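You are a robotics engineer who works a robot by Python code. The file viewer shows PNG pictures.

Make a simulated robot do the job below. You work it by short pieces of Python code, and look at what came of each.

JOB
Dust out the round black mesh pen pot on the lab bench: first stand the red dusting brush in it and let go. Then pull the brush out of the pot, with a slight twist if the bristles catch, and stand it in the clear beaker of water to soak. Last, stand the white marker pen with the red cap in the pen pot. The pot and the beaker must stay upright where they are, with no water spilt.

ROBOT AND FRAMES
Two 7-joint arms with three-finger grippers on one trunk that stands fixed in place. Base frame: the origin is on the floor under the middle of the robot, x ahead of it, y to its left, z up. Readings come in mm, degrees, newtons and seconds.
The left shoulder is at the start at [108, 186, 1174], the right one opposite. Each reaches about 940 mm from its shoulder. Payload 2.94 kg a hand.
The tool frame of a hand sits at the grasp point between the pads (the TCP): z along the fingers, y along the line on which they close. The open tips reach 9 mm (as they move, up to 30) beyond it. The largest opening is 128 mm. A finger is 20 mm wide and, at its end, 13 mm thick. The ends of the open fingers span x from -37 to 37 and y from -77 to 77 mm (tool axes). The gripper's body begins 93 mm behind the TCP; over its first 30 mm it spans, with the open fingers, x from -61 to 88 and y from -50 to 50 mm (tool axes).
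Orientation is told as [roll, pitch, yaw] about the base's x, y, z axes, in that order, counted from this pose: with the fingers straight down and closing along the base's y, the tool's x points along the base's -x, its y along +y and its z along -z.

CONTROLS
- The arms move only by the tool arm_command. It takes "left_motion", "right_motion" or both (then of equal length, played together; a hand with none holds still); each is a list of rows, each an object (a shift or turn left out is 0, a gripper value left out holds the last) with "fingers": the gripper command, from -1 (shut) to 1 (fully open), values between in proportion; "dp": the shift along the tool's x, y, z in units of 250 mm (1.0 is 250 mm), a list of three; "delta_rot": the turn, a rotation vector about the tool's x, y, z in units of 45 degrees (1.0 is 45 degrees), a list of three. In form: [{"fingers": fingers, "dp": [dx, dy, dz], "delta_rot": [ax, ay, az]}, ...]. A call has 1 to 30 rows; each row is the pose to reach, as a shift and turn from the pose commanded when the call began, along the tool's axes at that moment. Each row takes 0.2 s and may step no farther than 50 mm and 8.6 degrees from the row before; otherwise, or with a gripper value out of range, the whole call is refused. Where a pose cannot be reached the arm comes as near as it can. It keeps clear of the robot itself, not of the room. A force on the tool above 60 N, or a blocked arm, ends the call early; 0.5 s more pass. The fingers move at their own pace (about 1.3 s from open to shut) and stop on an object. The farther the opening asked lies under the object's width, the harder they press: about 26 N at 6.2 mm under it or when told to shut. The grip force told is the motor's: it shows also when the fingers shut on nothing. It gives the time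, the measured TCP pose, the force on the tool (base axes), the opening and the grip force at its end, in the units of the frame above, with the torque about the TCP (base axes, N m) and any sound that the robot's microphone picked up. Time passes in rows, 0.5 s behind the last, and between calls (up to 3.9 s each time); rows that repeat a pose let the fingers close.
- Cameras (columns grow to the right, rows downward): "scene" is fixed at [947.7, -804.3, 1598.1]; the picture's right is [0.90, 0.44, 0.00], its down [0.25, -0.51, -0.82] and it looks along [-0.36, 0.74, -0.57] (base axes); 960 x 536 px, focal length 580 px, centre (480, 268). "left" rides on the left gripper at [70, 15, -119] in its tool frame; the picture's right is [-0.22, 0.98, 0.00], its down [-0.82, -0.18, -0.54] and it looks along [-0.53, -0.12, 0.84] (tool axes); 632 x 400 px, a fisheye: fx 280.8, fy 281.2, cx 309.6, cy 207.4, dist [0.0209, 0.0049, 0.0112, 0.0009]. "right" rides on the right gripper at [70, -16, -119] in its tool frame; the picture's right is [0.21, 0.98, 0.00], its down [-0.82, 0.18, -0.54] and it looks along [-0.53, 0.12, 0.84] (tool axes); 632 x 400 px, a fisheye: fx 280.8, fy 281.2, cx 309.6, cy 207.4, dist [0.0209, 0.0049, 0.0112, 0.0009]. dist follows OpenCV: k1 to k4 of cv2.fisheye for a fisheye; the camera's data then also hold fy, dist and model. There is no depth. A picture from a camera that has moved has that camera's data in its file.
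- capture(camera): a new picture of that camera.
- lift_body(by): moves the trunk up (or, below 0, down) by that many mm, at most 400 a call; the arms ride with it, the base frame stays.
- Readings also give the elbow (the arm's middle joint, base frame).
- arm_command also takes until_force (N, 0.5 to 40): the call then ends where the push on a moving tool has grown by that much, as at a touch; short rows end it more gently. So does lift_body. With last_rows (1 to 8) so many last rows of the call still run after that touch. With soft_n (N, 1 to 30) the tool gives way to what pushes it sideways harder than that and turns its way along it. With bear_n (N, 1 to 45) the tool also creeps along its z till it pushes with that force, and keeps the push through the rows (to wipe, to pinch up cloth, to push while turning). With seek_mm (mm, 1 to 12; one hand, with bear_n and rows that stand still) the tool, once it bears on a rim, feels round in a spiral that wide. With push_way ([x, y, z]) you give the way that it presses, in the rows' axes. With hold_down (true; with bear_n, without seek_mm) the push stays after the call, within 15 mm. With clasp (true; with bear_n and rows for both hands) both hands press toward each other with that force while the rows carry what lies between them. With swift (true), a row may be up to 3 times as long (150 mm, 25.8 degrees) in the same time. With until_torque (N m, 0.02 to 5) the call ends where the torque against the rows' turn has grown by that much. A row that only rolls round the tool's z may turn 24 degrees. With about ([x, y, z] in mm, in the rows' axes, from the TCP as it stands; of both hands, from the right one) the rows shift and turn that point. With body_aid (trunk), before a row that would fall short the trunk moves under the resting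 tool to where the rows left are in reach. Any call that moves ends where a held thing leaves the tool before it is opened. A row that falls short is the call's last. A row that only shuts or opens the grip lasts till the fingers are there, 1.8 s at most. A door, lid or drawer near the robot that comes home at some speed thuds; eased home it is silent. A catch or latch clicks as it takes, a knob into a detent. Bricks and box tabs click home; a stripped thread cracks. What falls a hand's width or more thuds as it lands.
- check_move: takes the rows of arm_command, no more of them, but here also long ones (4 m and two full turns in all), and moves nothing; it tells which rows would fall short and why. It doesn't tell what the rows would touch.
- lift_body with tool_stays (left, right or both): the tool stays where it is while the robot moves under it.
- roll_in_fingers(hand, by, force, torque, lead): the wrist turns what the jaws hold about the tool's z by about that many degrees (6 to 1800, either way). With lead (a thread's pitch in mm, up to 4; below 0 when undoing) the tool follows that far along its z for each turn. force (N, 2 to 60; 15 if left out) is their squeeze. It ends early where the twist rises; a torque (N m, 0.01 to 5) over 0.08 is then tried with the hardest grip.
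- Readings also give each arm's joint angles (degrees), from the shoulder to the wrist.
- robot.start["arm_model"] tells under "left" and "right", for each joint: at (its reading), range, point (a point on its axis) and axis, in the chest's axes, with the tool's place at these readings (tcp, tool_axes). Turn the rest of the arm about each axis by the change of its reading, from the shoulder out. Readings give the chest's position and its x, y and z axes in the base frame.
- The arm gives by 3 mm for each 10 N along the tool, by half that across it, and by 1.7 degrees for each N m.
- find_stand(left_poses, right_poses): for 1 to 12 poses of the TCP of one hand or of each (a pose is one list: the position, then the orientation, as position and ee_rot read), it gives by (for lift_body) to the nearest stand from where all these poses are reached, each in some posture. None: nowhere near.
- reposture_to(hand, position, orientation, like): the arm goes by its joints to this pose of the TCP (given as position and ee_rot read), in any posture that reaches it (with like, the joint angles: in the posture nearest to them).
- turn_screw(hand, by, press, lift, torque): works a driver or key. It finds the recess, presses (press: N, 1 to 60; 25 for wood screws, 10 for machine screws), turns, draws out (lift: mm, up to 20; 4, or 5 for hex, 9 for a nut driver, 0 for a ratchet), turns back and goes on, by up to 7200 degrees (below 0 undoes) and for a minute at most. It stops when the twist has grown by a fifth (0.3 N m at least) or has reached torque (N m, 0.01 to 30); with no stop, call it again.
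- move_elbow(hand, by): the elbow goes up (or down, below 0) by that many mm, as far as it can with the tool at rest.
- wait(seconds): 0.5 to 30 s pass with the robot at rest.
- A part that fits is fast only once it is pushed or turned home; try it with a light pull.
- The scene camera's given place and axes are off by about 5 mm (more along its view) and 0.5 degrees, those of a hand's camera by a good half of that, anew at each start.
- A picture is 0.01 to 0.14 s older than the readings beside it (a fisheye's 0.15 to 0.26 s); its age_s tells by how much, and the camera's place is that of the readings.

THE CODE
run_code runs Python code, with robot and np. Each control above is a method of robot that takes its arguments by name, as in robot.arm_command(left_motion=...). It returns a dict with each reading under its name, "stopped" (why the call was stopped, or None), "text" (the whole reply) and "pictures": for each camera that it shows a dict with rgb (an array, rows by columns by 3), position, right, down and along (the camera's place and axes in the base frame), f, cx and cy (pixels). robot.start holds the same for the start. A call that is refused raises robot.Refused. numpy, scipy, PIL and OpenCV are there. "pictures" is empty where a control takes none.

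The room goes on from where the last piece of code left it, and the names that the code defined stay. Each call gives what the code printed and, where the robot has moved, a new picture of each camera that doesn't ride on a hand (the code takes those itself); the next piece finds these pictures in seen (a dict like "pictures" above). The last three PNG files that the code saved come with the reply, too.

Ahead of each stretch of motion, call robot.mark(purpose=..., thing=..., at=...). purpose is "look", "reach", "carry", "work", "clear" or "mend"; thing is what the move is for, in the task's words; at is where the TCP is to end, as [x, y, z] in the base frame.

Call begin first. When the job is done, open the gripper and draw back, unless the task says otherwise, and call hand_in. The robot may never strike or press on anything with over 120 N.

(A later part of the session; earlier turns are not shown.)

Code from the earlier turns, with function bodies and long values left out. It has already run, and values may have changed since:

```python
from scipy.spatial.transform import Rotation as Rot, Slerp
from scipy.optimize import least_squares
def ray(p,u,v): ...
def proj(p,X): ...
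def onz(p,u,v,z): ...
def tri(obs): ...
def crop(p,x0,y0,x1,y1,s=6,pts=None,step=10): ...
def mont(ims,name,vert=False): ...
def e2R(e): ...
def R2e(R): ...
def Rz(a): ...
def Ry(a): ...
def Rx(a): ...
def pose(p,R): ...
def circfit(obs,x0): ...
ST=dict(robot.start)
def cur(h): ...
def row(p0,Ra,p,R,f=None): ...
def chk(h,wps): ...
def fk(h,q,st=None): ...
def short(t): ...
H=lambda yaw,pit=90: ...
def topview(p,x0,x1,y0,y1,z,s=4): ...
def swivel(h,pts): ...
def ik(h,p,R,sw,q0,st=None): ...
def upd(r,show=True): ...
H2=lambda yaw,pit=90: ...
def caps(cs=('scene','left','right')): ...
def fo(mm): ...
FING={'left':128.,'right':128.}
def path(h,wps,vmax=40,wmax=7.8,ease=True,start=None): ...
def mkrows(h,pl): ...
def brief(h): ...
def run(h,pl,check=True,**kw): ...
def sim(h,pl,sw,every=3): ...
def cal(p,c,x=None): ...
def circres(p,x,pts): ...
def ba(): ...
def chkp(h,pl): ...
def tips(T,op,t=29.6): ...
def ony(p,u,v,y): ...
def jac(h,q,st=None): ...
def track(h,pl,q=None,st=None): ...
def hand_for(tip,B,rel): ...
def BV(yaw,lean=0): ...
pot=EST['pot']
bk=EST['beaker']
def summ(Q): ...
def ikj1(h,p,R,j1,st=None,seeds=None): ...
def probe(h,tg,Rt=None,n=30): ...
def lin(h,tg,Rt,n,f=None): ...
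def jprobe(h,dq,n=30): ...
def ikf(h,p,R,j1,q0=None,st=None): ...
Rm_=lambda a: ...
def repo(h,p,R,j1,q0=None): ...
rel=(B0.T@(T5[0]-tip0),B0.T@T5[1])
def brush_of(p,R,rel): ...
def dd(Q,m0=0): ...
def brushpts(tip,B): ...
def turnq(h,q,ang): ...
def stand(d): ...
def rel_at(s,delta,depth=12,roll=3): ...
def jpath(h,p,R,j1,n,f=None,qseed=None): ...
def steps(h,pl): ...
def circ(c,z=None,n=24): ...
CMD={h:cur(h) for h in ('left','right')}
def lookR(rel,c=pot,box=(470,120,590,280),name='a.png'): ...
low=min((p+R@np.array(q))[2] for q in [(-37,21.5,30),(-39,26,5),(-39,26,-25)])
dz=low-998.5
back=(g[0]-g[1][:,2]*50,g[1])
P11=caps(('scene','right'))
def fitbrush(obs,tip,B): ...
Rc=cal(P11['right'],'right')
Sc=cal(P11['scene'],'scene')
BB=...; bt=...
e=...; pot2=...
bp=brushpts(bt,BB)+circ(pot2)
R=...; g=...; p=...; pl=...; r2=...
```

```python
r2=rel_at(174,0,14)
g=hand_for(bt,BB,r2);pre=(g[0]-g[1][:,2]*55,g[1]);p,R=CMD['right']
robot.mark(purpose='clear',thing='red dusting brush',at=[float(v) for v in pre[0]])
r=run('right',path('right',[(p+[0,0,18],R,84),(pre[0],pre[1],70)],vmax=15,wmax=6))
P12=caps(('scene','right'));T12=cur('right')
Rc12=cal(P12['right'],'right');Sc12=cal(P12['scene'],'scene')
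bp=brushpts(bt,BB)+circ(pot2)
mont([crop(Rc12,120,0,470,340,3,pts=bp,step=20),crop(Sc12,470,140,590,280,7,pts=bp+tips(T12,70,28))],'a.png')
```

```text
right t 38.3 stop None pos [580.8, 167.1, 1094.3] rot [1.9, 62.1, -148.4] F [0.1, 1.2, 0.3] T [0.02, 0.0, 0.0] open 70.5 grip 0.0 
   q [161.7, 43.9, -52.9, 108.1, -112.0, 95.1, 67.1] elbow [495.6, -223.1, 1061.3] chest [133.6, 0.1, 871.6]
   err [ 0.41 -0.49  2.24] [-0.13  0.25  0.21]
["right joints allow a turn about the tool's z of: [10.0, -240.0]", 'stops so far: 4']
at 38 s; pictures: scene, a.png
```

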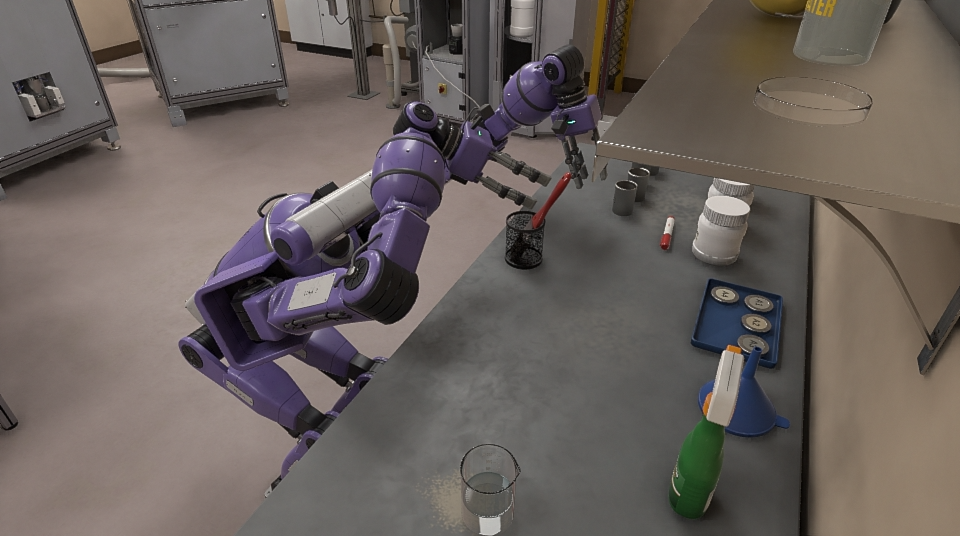

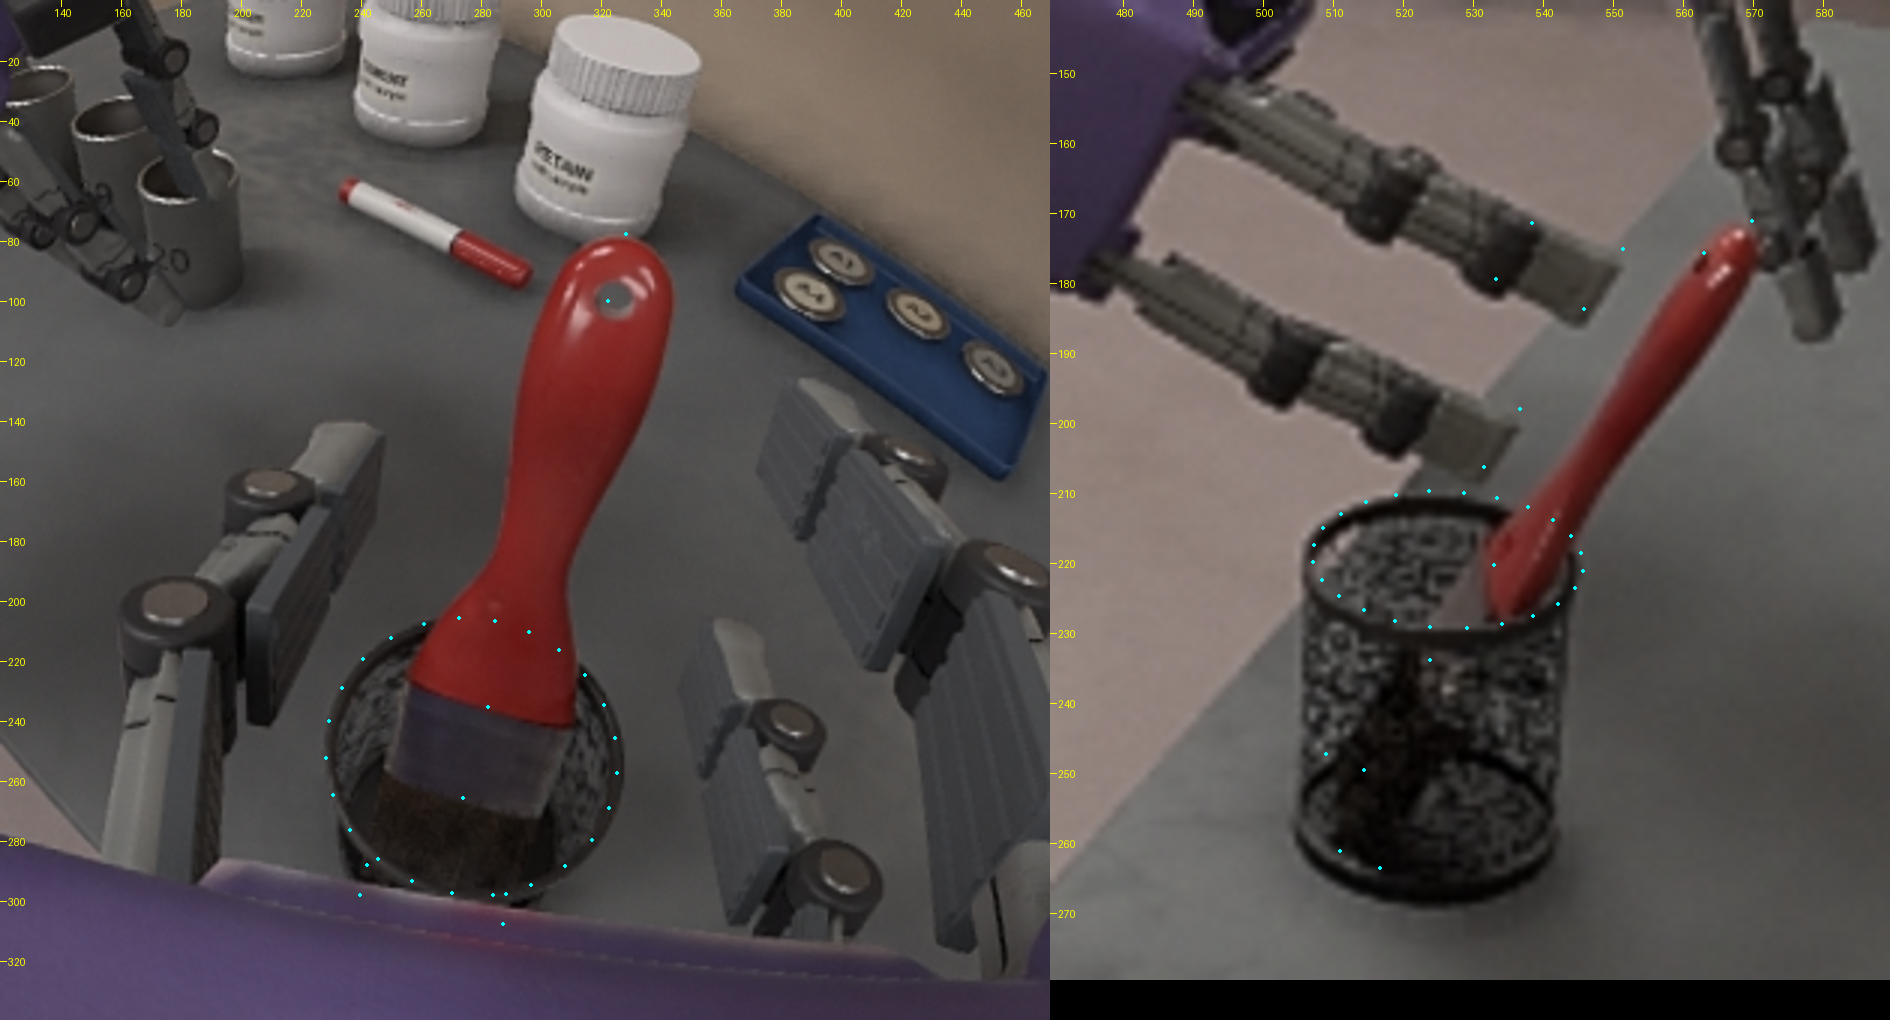

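```python
bt,BB=fitbrush([(Rc,(211.3,0,6.5),(356,60.8),1),(Rc,(96,0,6.5),(283,221),1),(Rc,(95.5,23.7,2),(250.5,205.5),1),(Rc,(95.5,-23.7,2),(316.5,232),1),(Rc,(58.5,0,6.5),(263,268),.5),
 (Rc12,(211.3,0,6.5),(323.7,98.7),2),(Rc12,(96,0,6.5),(282,237),1),(Rc12,(95.5,23.7,2),(255.3,226.5),1),(Rc12,(95.5,-23.7,2),(310.5,241),1),(Sc12,(211.3,0,6.5),(562.8,176),1),(Sc12,(0,0,0),(514.5,255),.7)],bt,BB)
print(bt,BB)
r2=rel_at(174,5,14,-5);r2=(r2[0]+[0,1.1,0],r2[1])
g=hand_for(bt,BB,r2)
pl=path('right',[(g[0],g[1],52)],vmax=15,wmax=4);Q=track('right',pl);print(Q[:,0].round(1))
robot.mark(purpose='reach',thing='red dusting brush',at=[float(v) for v in g[0]])
r=run('right',pl)
P13=caps(('scene','right'));T13=cur('right')
bp=brushpts(bt,BB)+circ(pot2)
mont([crop(cal(P13['right'],'right'),120,0,470,340,3,pts=bp,step=20),crop(cal(P13['scene'],'scene'),470,140,590,280,7,pts=bp+tips(T13,52))],'a.png')
```

```text
[ 1.  -0.1  1.2 -1.1  0.5 -0.5 -0.2  0.8 -0.2  0.7 -0.9  1.   0.2 -0.8
  0.3 -0.1 -1.  -0.8  0.6 -0.3 -2.4 -0.5]
[557.41 161.91 908.25] [[ 0.44 -0.44 -0.78]
 [ 0.2   0.9  -0.39]
 [ 0.88  0.01  0.48]]
[161.4 161.2 160.8 160.5 160.3 160.2]
right t 39.7 stop stopped in row 6 (right hand): the arm was blocked (arm near the robot's body); the commanded pose is now the measured one pos [610.9, 187.2, 1075.9] rot [-5.4, 57.5, -159.4] F [-1.6, 0.8, -0.5] T [0.01, 0.0, 0.01] open 54.2 grip 0.0 
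   q [160.7, 39.7, -55.0, 100.6, -112.7, 95.4, 69.5] elbow [501.4, -199.2, 1054.1] chest [133.6, 0.3, 871.6]
   err [-12.12  -5.39   7.49] [-1.25 -2.35  1.76]
["right joints allow a turn about the tool's z of: [0.0, -240.0]", 'stops so far: 5', "stopped in row 6 (right hand): the arm was blocked (arm near the robot's body); the commanded pose is now the measured one"]
at 40 s; pictures: scene, a.png
```

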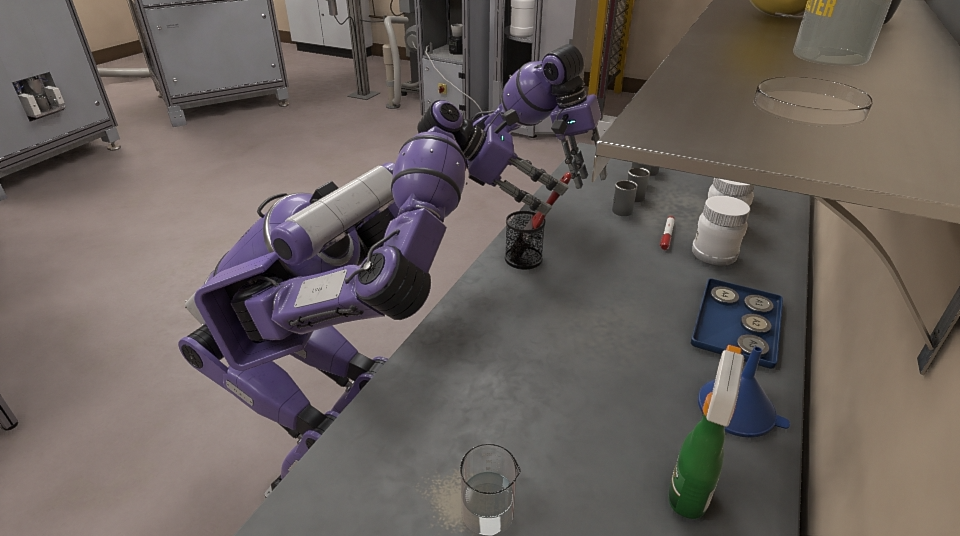

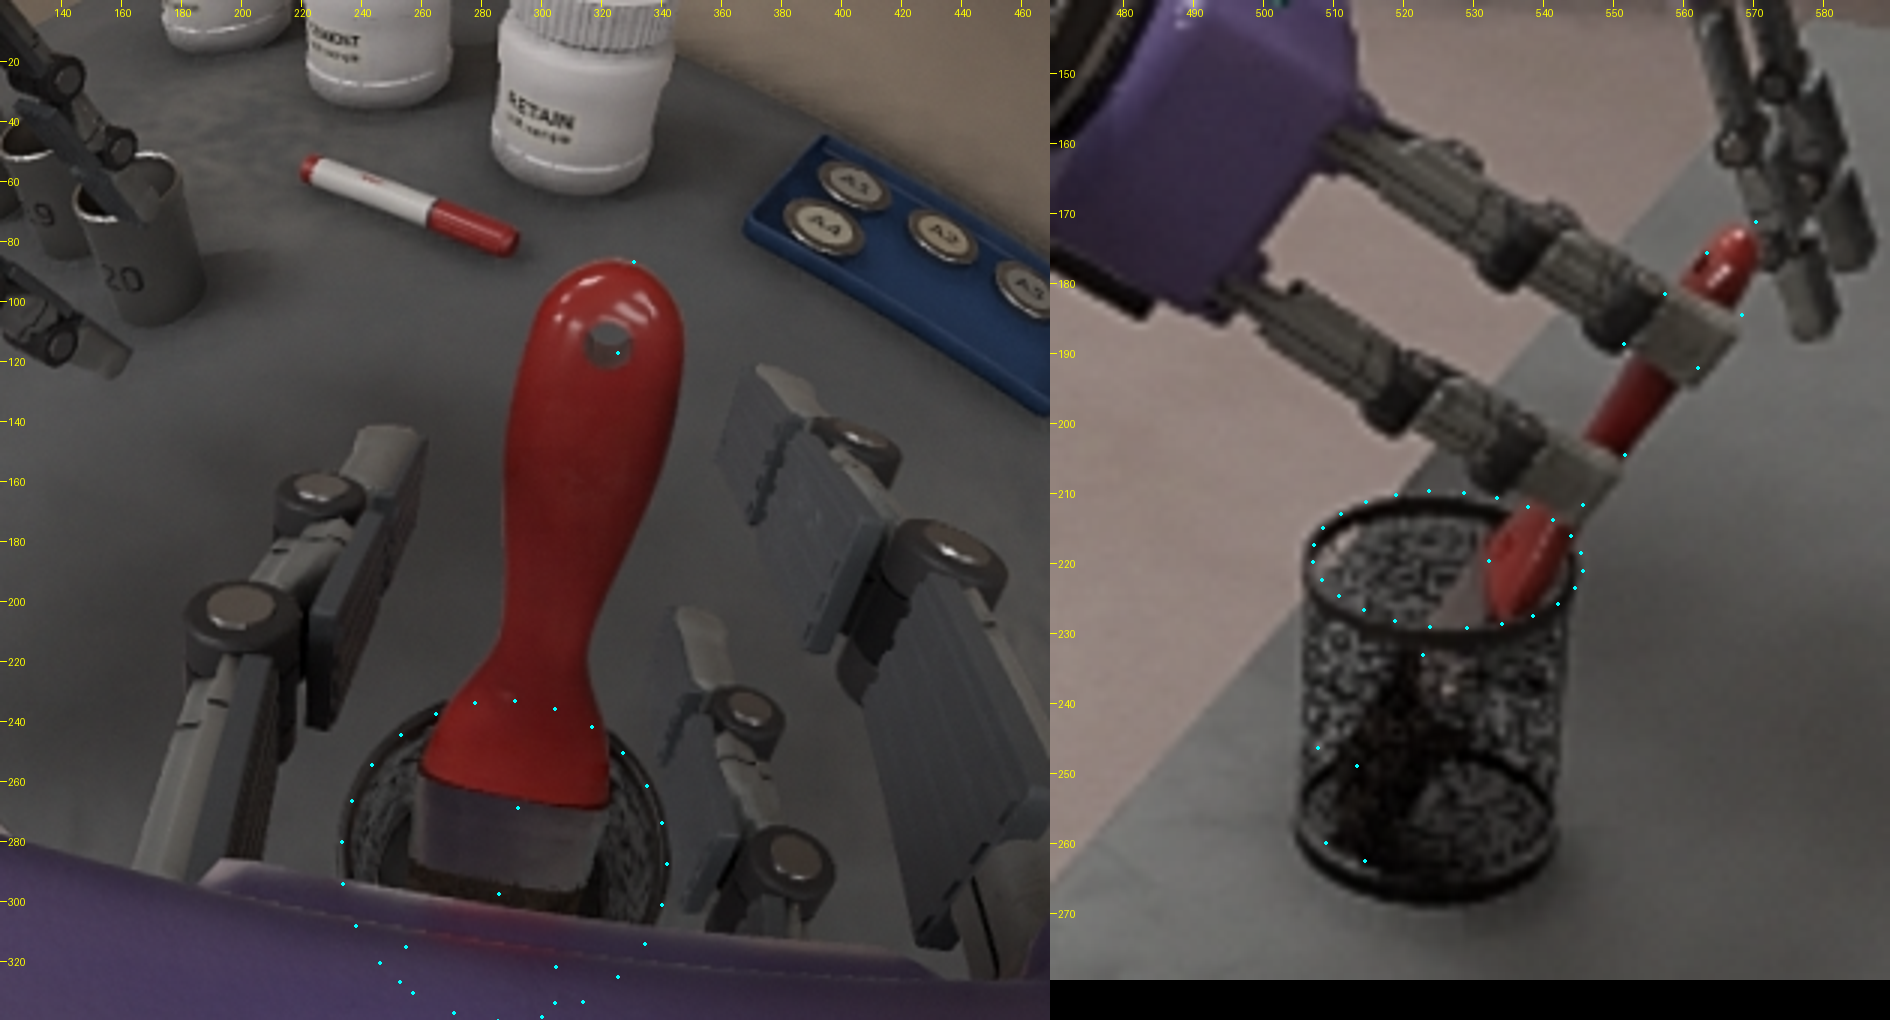

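```python
FING['right']=54.
robot.mark(purpose='mend',thing='red dusting brush',at=ST['right_position'])
r=upd(robot.move_elbow(hand='right',by=25),False);brief('right')
robot.mark(purpose='reach',thing='red dusting brush',at=[float(v) for v in g[0]])
g=(g[0]+BB@np.array([0.5,0.8,0]),g[1])
r=run('right',lin('right',g[0],g[1],3))
P13=caps(('scene','right'));T13=cur('right')
mont([crop(cal(P13['right'],'right'),120,0,470,340,3,pts=bp,step=20),crop(cal(P13['scene'],'scene'),470,140,590,280,7,pts=bp+tips(T13,52))],'a.png')
```

```text
right t 40.6 stop None pos [611.0, 187.3, 1075.5] rot [-5.4, 57.5, -159.4] F [0.7, 0.0, 0.2] T [-0.02, 0.01, 0.0] open 51.0 grip 0.1 
   q [165.0, 42.3, -61.2, 100.8, -108.9, 90.6, 71.4] elbow [492.3, -209.7, 1077.0] chest [133.8, 0.2, 871.8]
right t 41.6 stop None pos [622.9, 193.2, 1068.5] rot [-9.0, 55.6, -164.2] F [0.3, -0.3, 0.5] T [0.01, 0.01, -0.02] open 51.0 grip 0.0 
   q [163.1, 40.5, -59.9, 98.0, -109.8, 91.7, 72.1] elbow [497.9, -202.7, 1069.0] chest [133.6, 0.1, 871.5]
   err [ 0.01 -0.21 -0.36] [ 0.04  0.07 -0.04]
["right joints allow a turn about the tool's z of: [30.0, -240.0]", 'stops so far: 5']
at 42 s; pictures: scene, a.png
```

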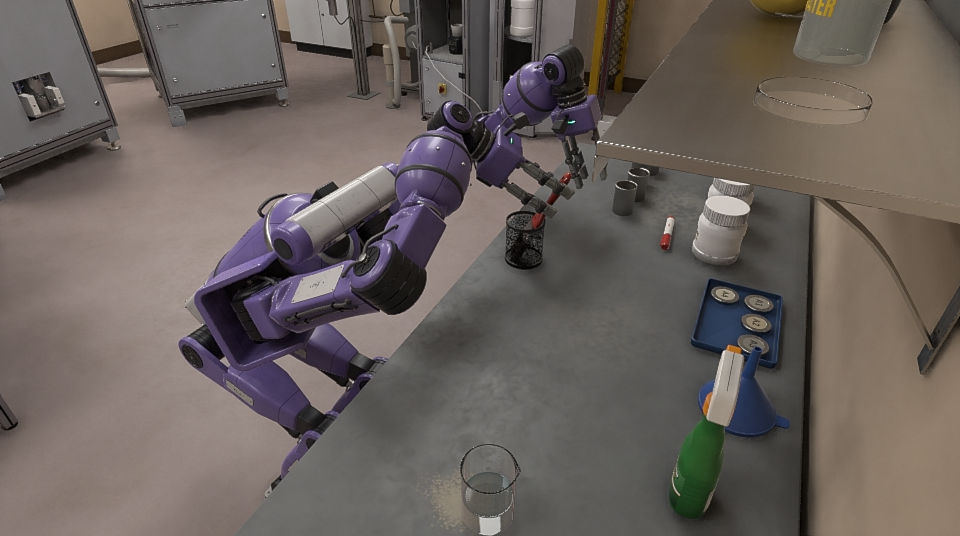

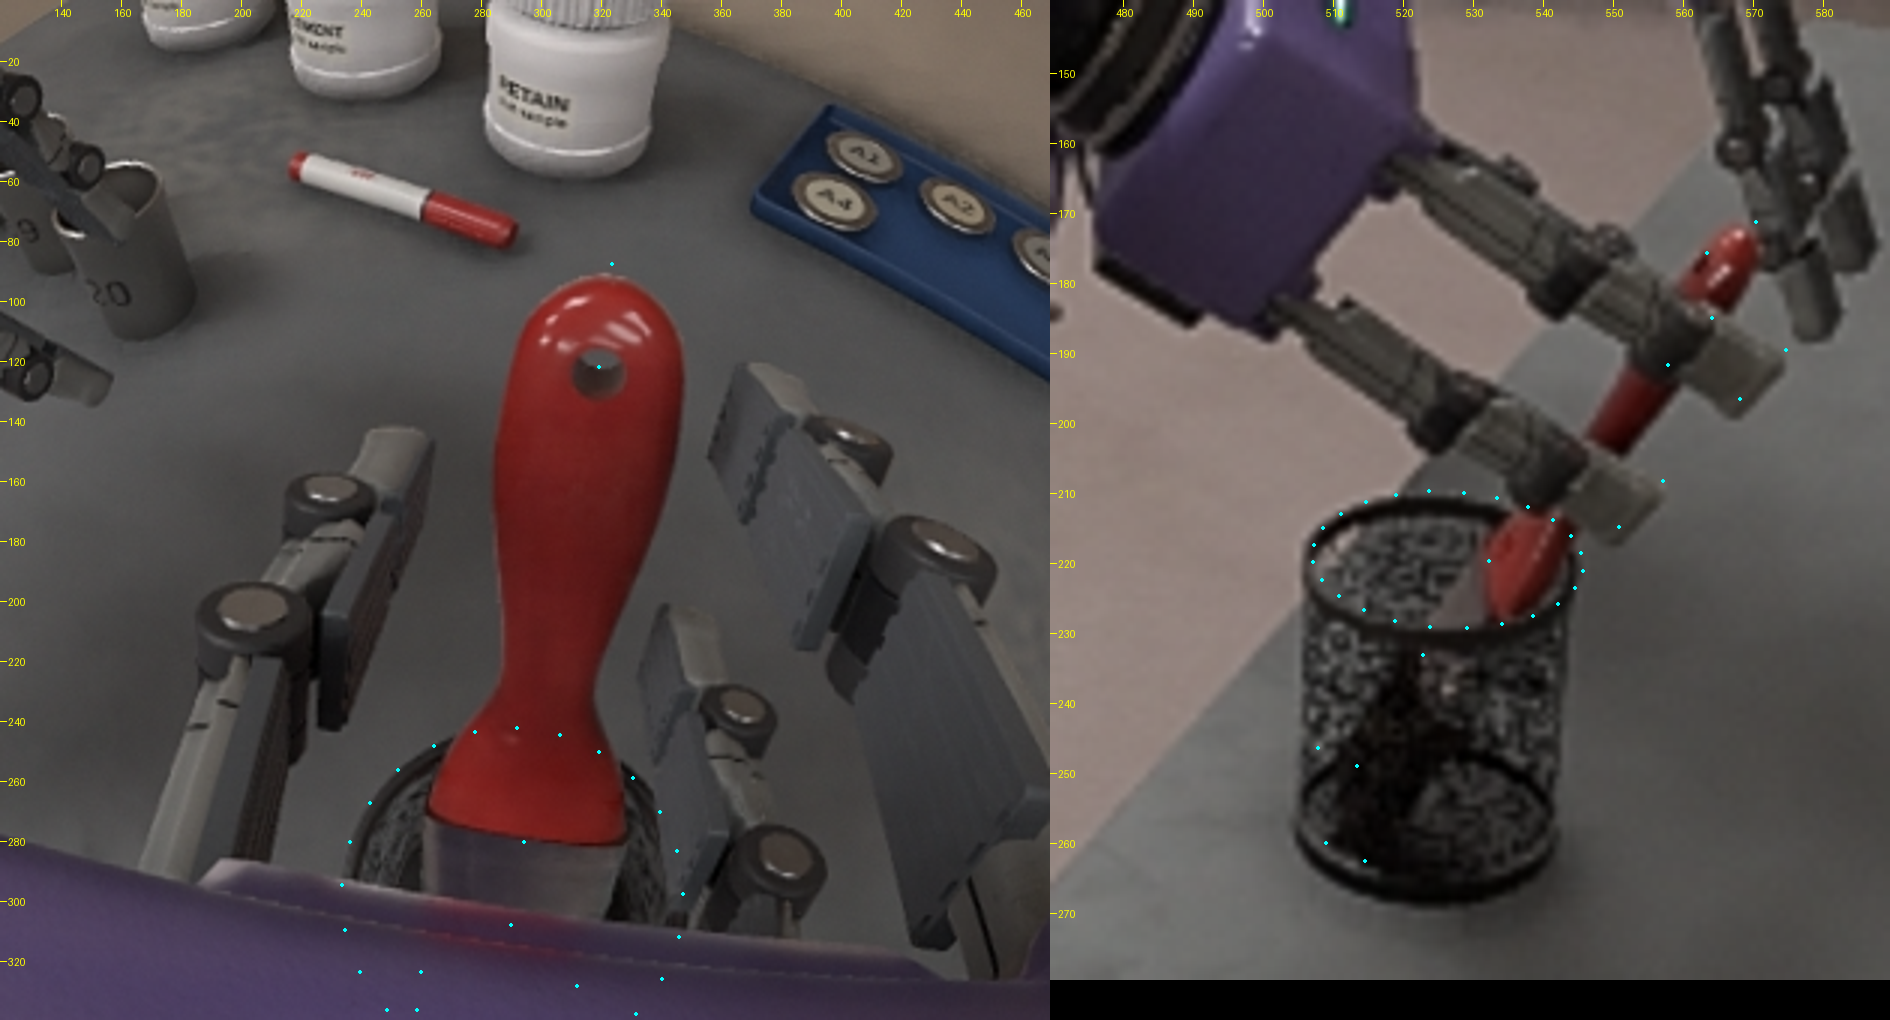

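```python
r=run('right',[(g[0],g[1],0)])
P14=caps(('scene','right'));T14=cur('right')
rel2=(BB.T@(T14[0]-bt),BB.T@T14[1])
mont([crop(cal(P14['right'],'right'),120,0,470,340,3,pts=bp,step=20),crop(cal(P14['scene'],'scene'),470,140,590,280,7,pts=bp)],'a.png')
yb=np.degrees(np.arctan2(BB[1,0],BB[0,0]));u=Rz(yb)@[1,0,0];print(yb,(bt-pot2[:3])@u)
def leanto(d): return Rot.from_rotvec(-np.radians(d)*(Rz(yb)@[0,1,0])).as_matrix()@BB
wps=[hand_for(bt+u*9+[0,0,15],leanto(2),rel2),hand_for(bt+u*24+[0,0,60],leanto(7),rel2),hand_for(bt+u*32+[0,0,130],leanto(14),rel2)]
plo=path('right',wps,vmax=16);Q=track('right',plo);print(Q.round(0),chkp('right',plo))
for Y in [-30,-15,0,15]:
    ob=hand_for([bk[0],bk[1],1030],BV(Y,3),rel2);ib=hand_for([bk[0],bk[1],903],BV(Y,8),rel2)
    q1,e=ikf('right',*ob,166,[166,100,-75,100,-130,65,45]);q2,e2=ikf('right',*ib,163,q1)
    qa,_=ikf('right',*wps[-1],163,Q[-1,:7])
    print(Y,q1.round(0),q2.round(0),'dd',dd(track('right',path('right',[ib],start=ob,vmax=20),q1),166).round(1),fk('right',q2)[2][[3,5]].round(0).tolist())
    print('   ',[tuple(int(v) for v in brush_of(*jac('right',qa+(q1-qa)*s)[:2],rel2)[0]) for s in np.linspace(0,1,9)])
```

```text
right t 42.5 stop None pos [622.7, 193.3, 1068.8] rot [-8.8, 55.7, -164.0] F [-0.3, 0.4, 0.4] T [-0.03, -0.05, -0.02] open 29.8 grip 25.6 
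   q [163.2, 40.4, -60.0, 97.9, -109.8, 91.8, 72.0] elbow [498.0, -200.1, 1065.9] chest [133.6, 0.2, 871.5]
   err [-0.19 -0.11 -0.06] [-0.04 -0.06 -0.  ]
["right joints allow a turn about the tool's z of: [30.0, -240.0]", 'stops so far: 5']
24.53154612285666 -28.403838503034162
[[ 163.   40.  -60.   97. -110.   91.   72.    0.]
 [ 164.   40.  -60.   97. -111.   91.   71.    0.]
 [ 165.   40.  -60.   96. -111.   91.   70.    0.]
 [ 166.   40.  -59.   95. -112.   90.   70.    0.]
 [ 167.   40.  -59.   94. -113.   90.   69.    0.]
 [ 168.   40.  -59.   93. -113.   90.   68.    0.]
 [ 169.   40.  -59.   92. -113.   90.   67.    0.]
 [ 170.   40.  -58.   91. -114.   89.   67.    0.]
 [ 170.   39.  -56.   90. -116.   90.   66.    0.]
 [ 170.   38.  -54.   89. -117.   91.   64.    0.]
 [ 170.   38.  -53.   88. -118.   92.   64.    0.]
 [ 170.   38.  -52.   88. -119.   92.   63.    0.]] every row is in reach
-30 [ 166.   88.  -73.   92. -140.   87.   57.] [ 163.   96.  -85.  104. -138.   82.   71.] dd 10.0 [[342.0, -492.0, 998.0], [576.0, -290.0, 1132.0]]
    [(586, 175, 1038), (636, 122, 1050), (680, 61, 1060), (717, -6, 1067), (746, -80, 1070), (766, -158, 1069), (776, -239, 1062), (776, -321, 1049), (767, -402, 1029)]
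-15 [ 166.   95.  -72.   93. -127.   72.   48.] [ 163.  103.  -84.  105. -128.   66.   60.] dd 9.6 [[305.0, -514.0, 981.0], [554.0, -343.0, 1132.0]]
    [(586, 175, 1038), (636, 121, 1053), (680, 59, 1065), (717, -8, 1074), (745, -82, 1077), (765, -161, 1075), (775, -241, 1067), (776, -322, 1052), (767, -402, 1029)]
0 [ 166.  100.  -72.   89. -108.   60.   32.] [ 163.  108.  -85.  101. -111.   50.   42.] dd 9.3 [[279.0, -527.0, 969.0], [546.0, -400.0, 1132.0]]
    [(586, 175, 1038), (636, 119, 1053), (679, 56, 1064), (715, -11, 1072), (743, -85, 1075), (762, -163, 1073), (773, -243, 1065), (774, -323, 1050), (767, -402, 1029)]
15 [166. 101. -73.  81. -84.  54.   9.] [163. 110. -86.  94. -84.  42.  12.] dd 9.3 [[270.0, -530.0, 964.0], [553.0, -458.0, 1132.0]]
    [(586, 175, 1038), (633, 115, 1047), (673, 50, 1055), (707, -18, 1059), (733, -90, 1061), (753, -165, 1059), (765, -242, 1053), (770, -321, 1043), (767, -402, 1029)]
at 43 s; pictures: scene, a.png
```

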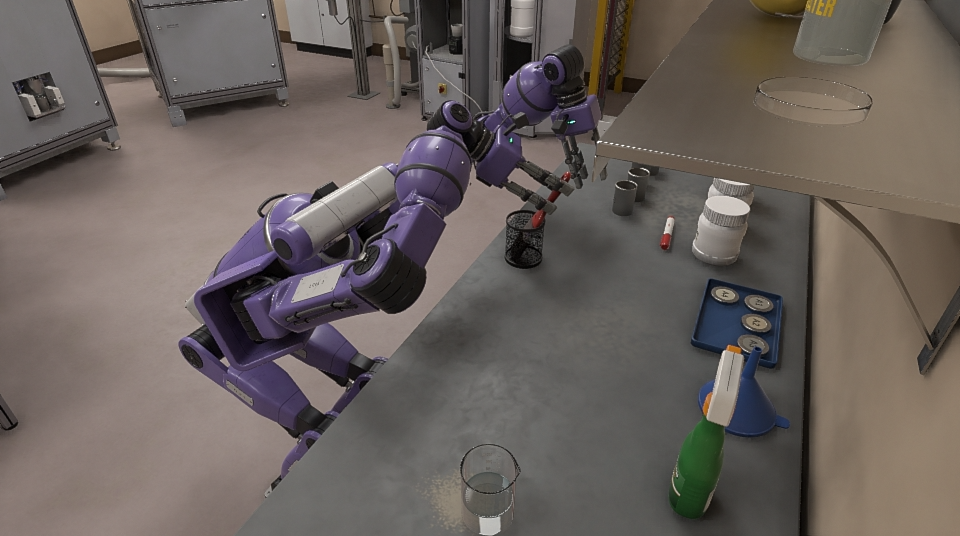

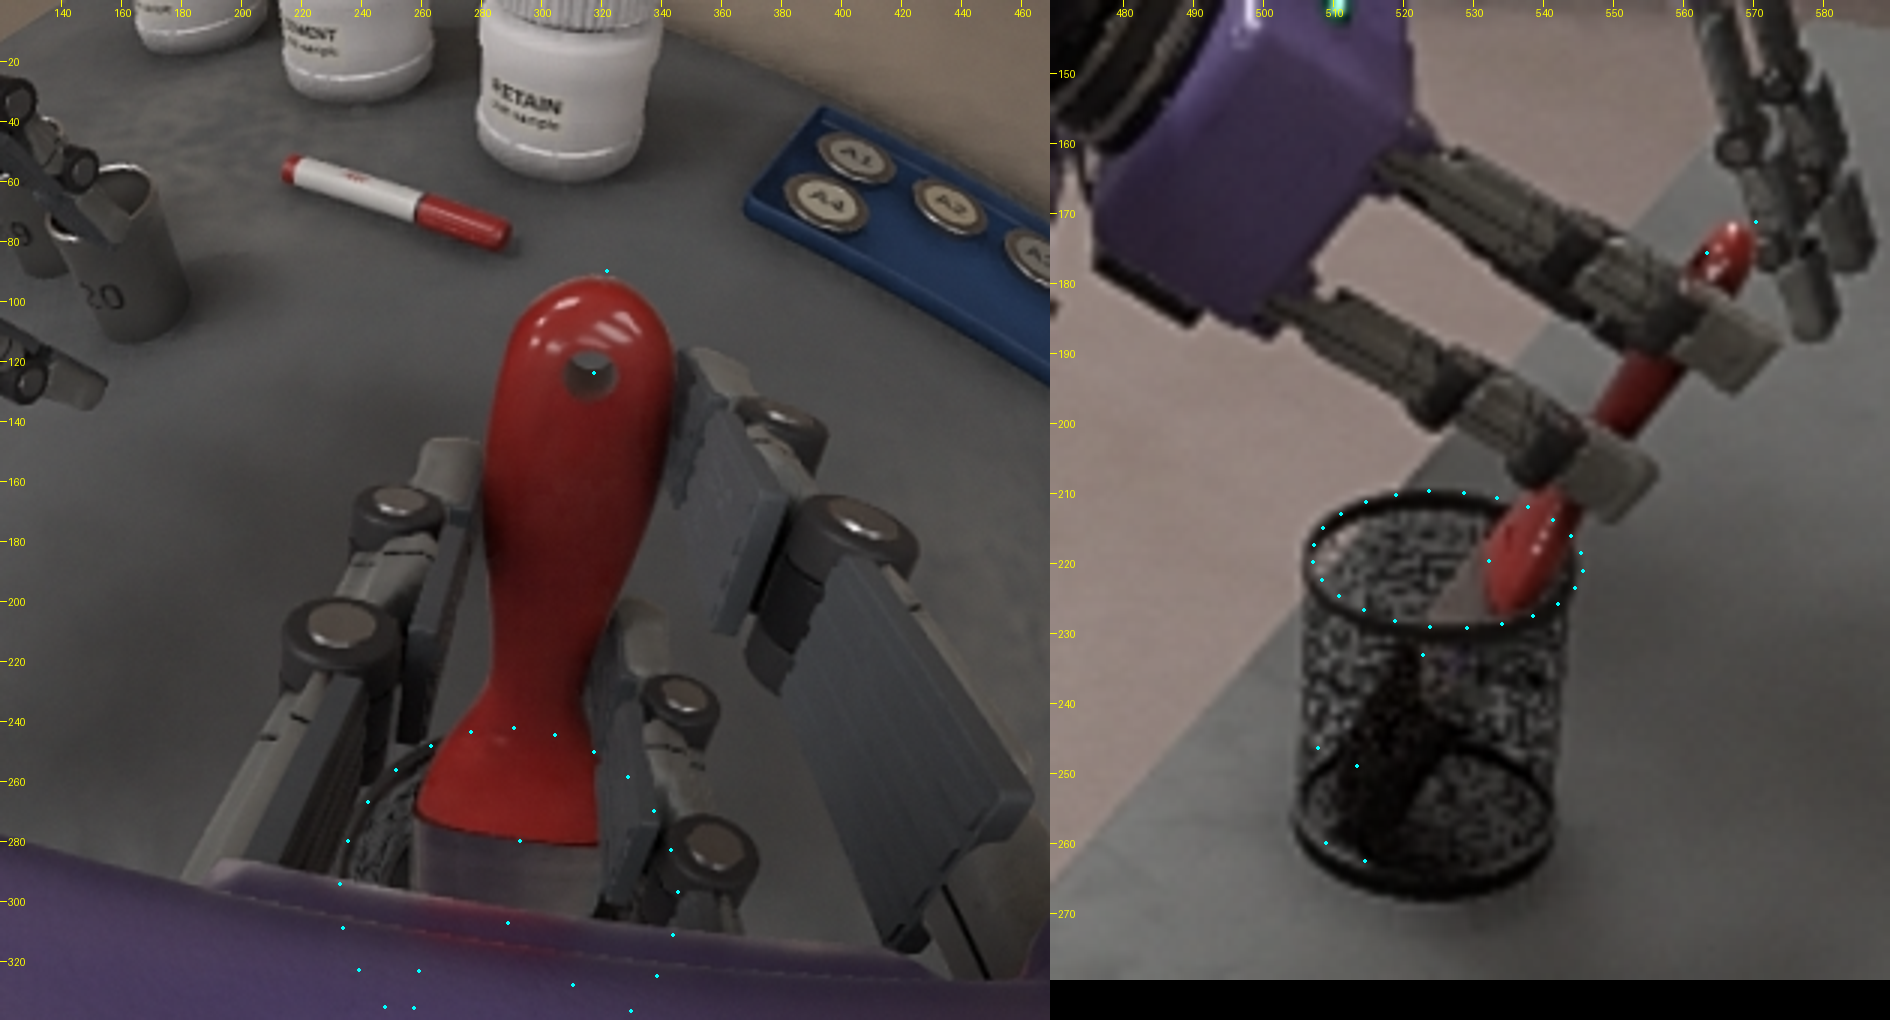

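```python
robot.mark(purpose='work',thing='red dusting brush',at=[float(v) for v in wps[-1][0]])
r=run('right',plo[:2])
P15,T15=lookR(rel2,pot)
```

```text
right t 43.3 stop None pos [625.3, 195.8, 1083.4] rot [-9.3, 57.4, -164.2] F [0.8, 0.0, -0.5] T [-0.02, 0.03, -0.02] open 29.8 grip 25.5 
   q [161.9, 38.8, -56.6, 96.7, -113.0, 93.7, 70.2] elbow [501.0, -192.5, 1058.8] chest [133.6, 0.2, 871.3]
   err [-0.25  1.2   0.38] [ 0.04 -0.09  0.22]
["right joints allow a turn about the tool's z of: [10.0, -240.0]", 'stops so far: 5']
tip [564.52 166.23 920.75] axis [0.41 0.19 0.89]
at 43 s; pictures: scene, a.png
```

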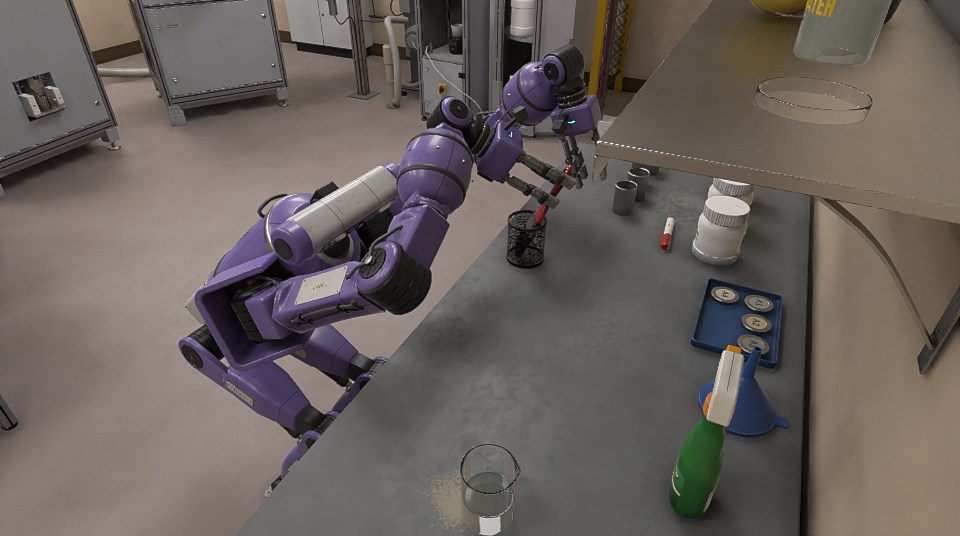

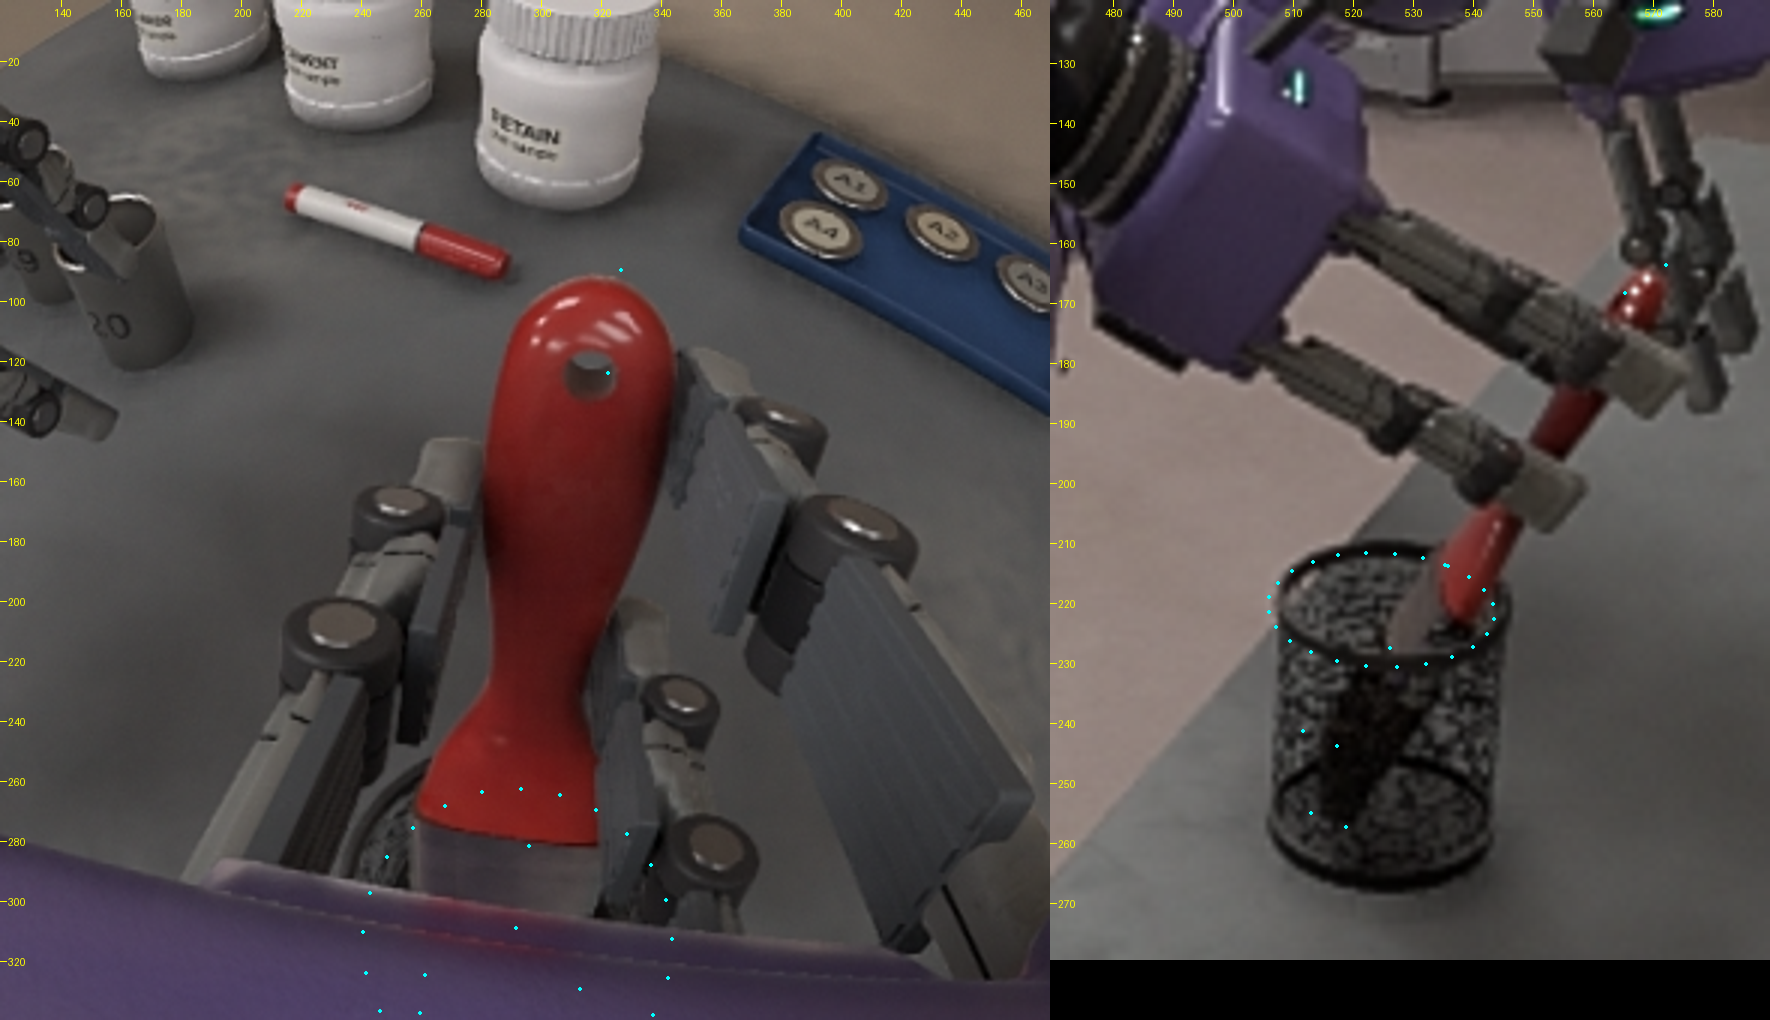

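```python
wps=[hand_for(bt+u*11+[0,0,28],leanto(3.5),rel2),hand_for(bt+u*22+[0,0,62],leanto(7),rel2),hand_for(bt+u*32+[0,0,130],leanto(14),rel2)]
plo=path('right',wps,vmax=18)
for p,R,_ in [(*CMD['right'],0)]+plo:
    t,B=brush_of(p,R,rel2);print(round(t[2]),round((t-bt)@u,1),round((t+B[:,0]*(995-t[2])/B[2,0]-bt)@u,1),end=' | ')
r=run('right',plo)
P16,T16=lookR(rel2,pot,(470,90,600,280))
```

```text
920 7.7 46.1 | 925 8.4 43.6 | 935 10.5 39.4 | 949 15.1 35.6 | 964 20.0 32.9 | 979 24.4 30.7 | 993 27.6 28.2 | 1008 29.9 25.6 | 1023 31.3 23.0 | 1033 31.8 21.3 | 1038 32.0 20.5 | right t 45.6 stop None pos [614.9, 189.8, 1212.3] rot [-15.0, 69.3, -169.4] F [-0.7, -0.2, -0.9] T [0.0, -0.05, -0.02] open 29.8 grip 25.6 
   q [166.8, 35.5, -47.5, 88.1, -122.1, 95.6, 61.3] elbow [482.0, -171.2, 1090.7] chest [135.3, -0.5, 872.5]
   err [0.38 0.23 0.75] [0.09 0.17 0.16]
["right joints allow a turn about the tool's z of: [30.0, -20.0]", 'stops so far: 5']
tip [ 586.42  175.61 1039.06] axis [0.24 0.11 0.97]
at 46 s; pictures: scene, a.png
```

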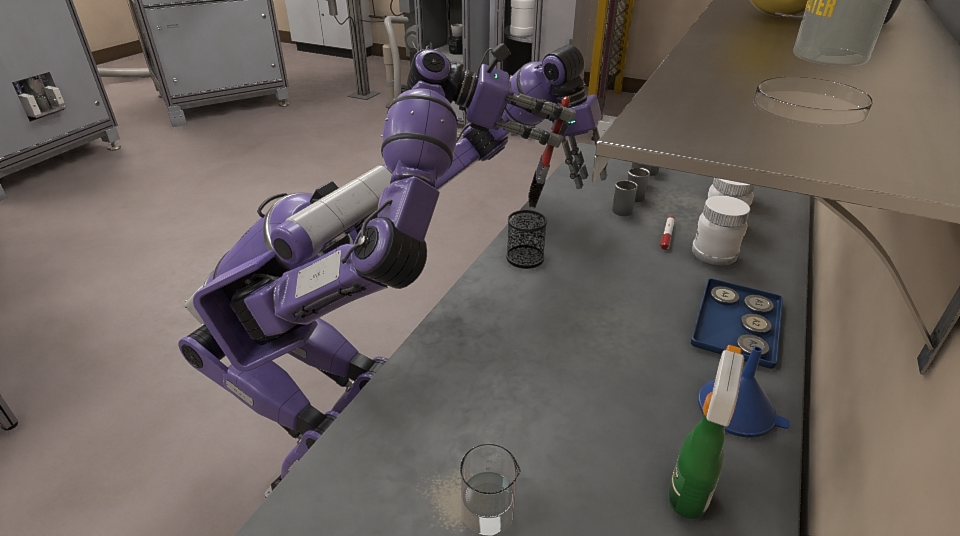

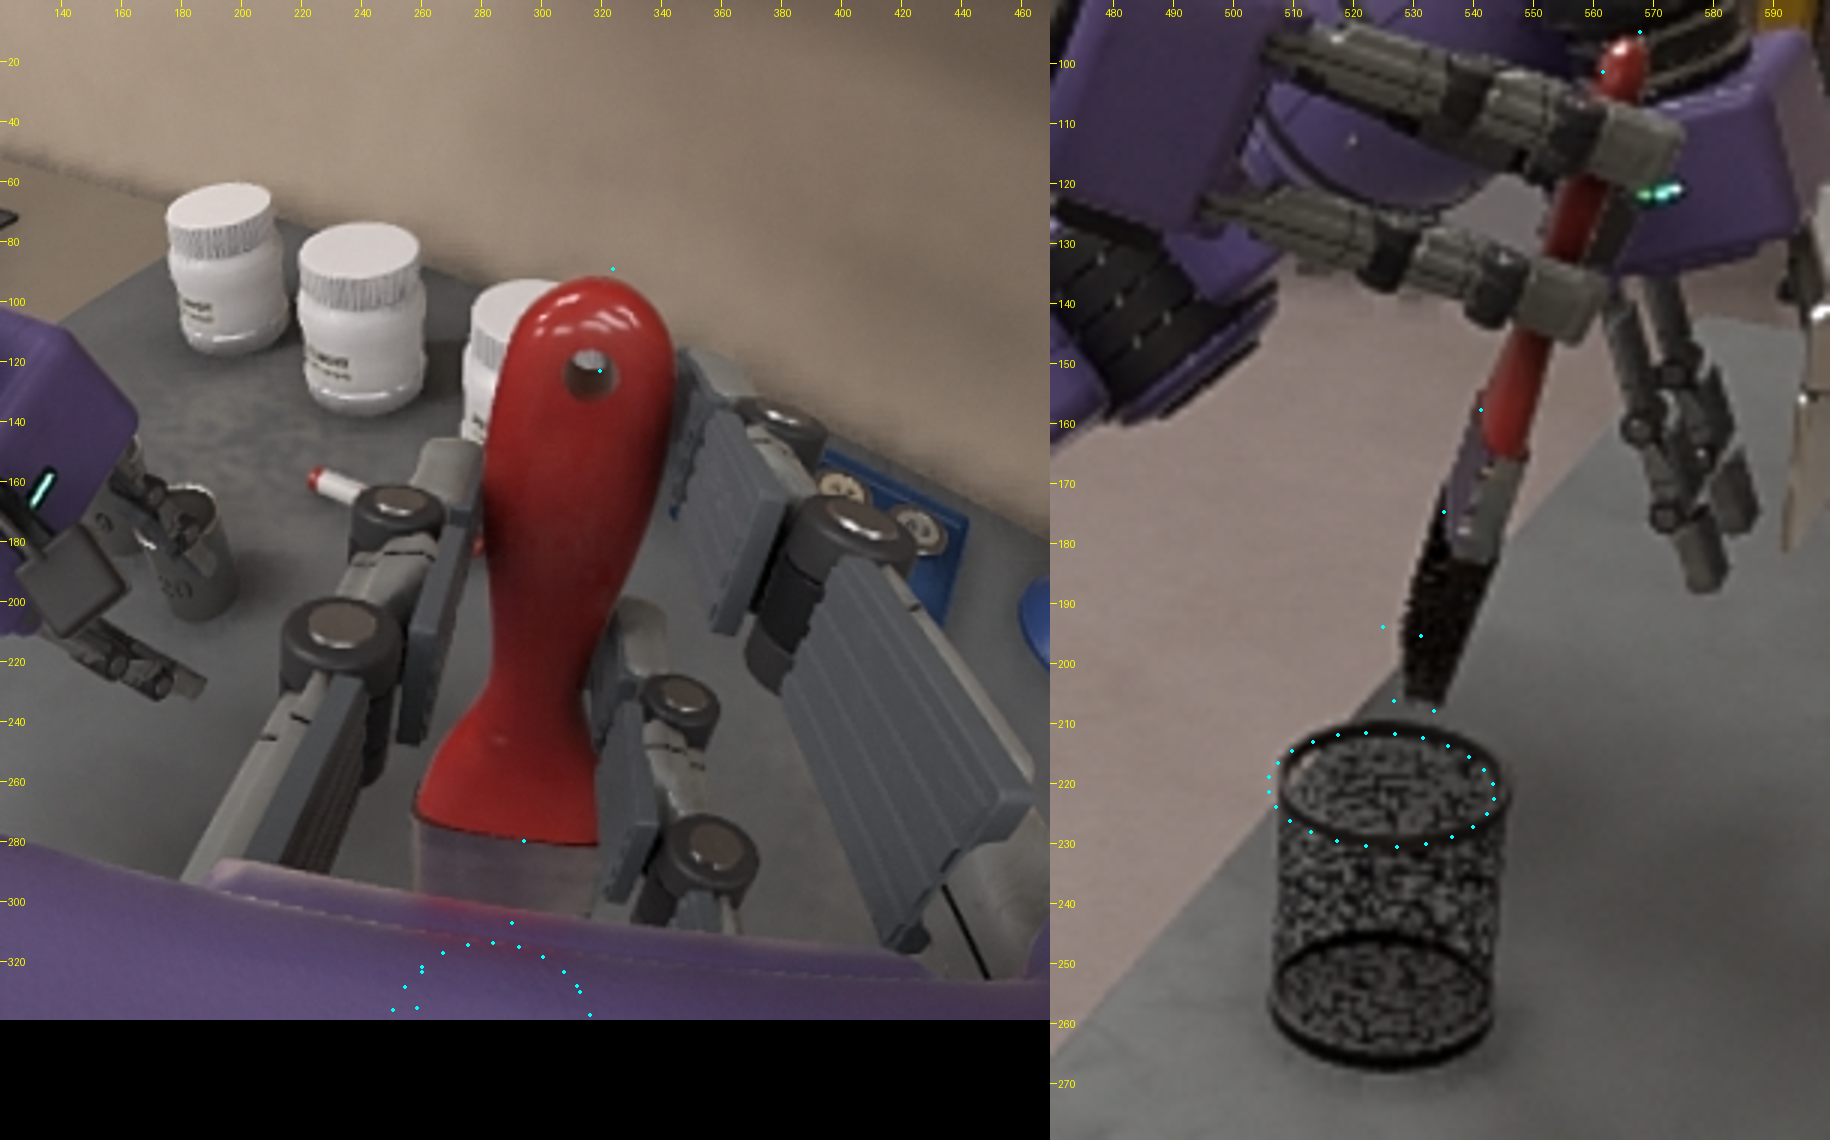

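```python
# refine the brush-in-hand pose: turn about the grip point
t_,B_=brush_of(*T16,rel2);gp=t_+B_@[174,0,0]
B_=B_@Ry(-1.3)@Rz(-0.3);t_=gp+B_@[-174,0.8,0]
rel2=(B_.T@(T16[0]-t_),B_.T@T16[1]);print(t_,proj(cal(P16['scene'],'scene'),np.array(brushpts(t_,B_))).round(1))
ob=hand_for([bk[0],bk[1],1022],BV(-30,3),rel2);ib=hand_for([bk[0],bk[1],903],BV(-30,6),rel2)
robot.mark(purpose='carry',thing='red dusting brush',at=[float(v) for v in ib[0]])
try: r=repo('right',*ob,166.5,[166,88,-73,92,-140,87,57])
except robot.Refused as ex: print('refused',ex)
P17,T17=lookR(rel2,bk,(425,360,555,536))
```

```text
[ 589.09  178.86 1038.11] [[526.7 193.9]
 [528.6 206.5]
 [533.2 195.4]
 [535.3 208. ]
 [536.4 174.9]
 [542.1 157.9]
 [561.1 101.4]
 [567.1  94.6]]
want [ 166.5   88.6  -74.1   93.1 -138.5   87.2   57.5] 1.7316360485827296e-13
refused it found no way there; nothing moved
tip [ 589.09  178.86 1038.11] axis [0.22 0.09 0.97]
at 46 s; pictures: scene, a.png
```

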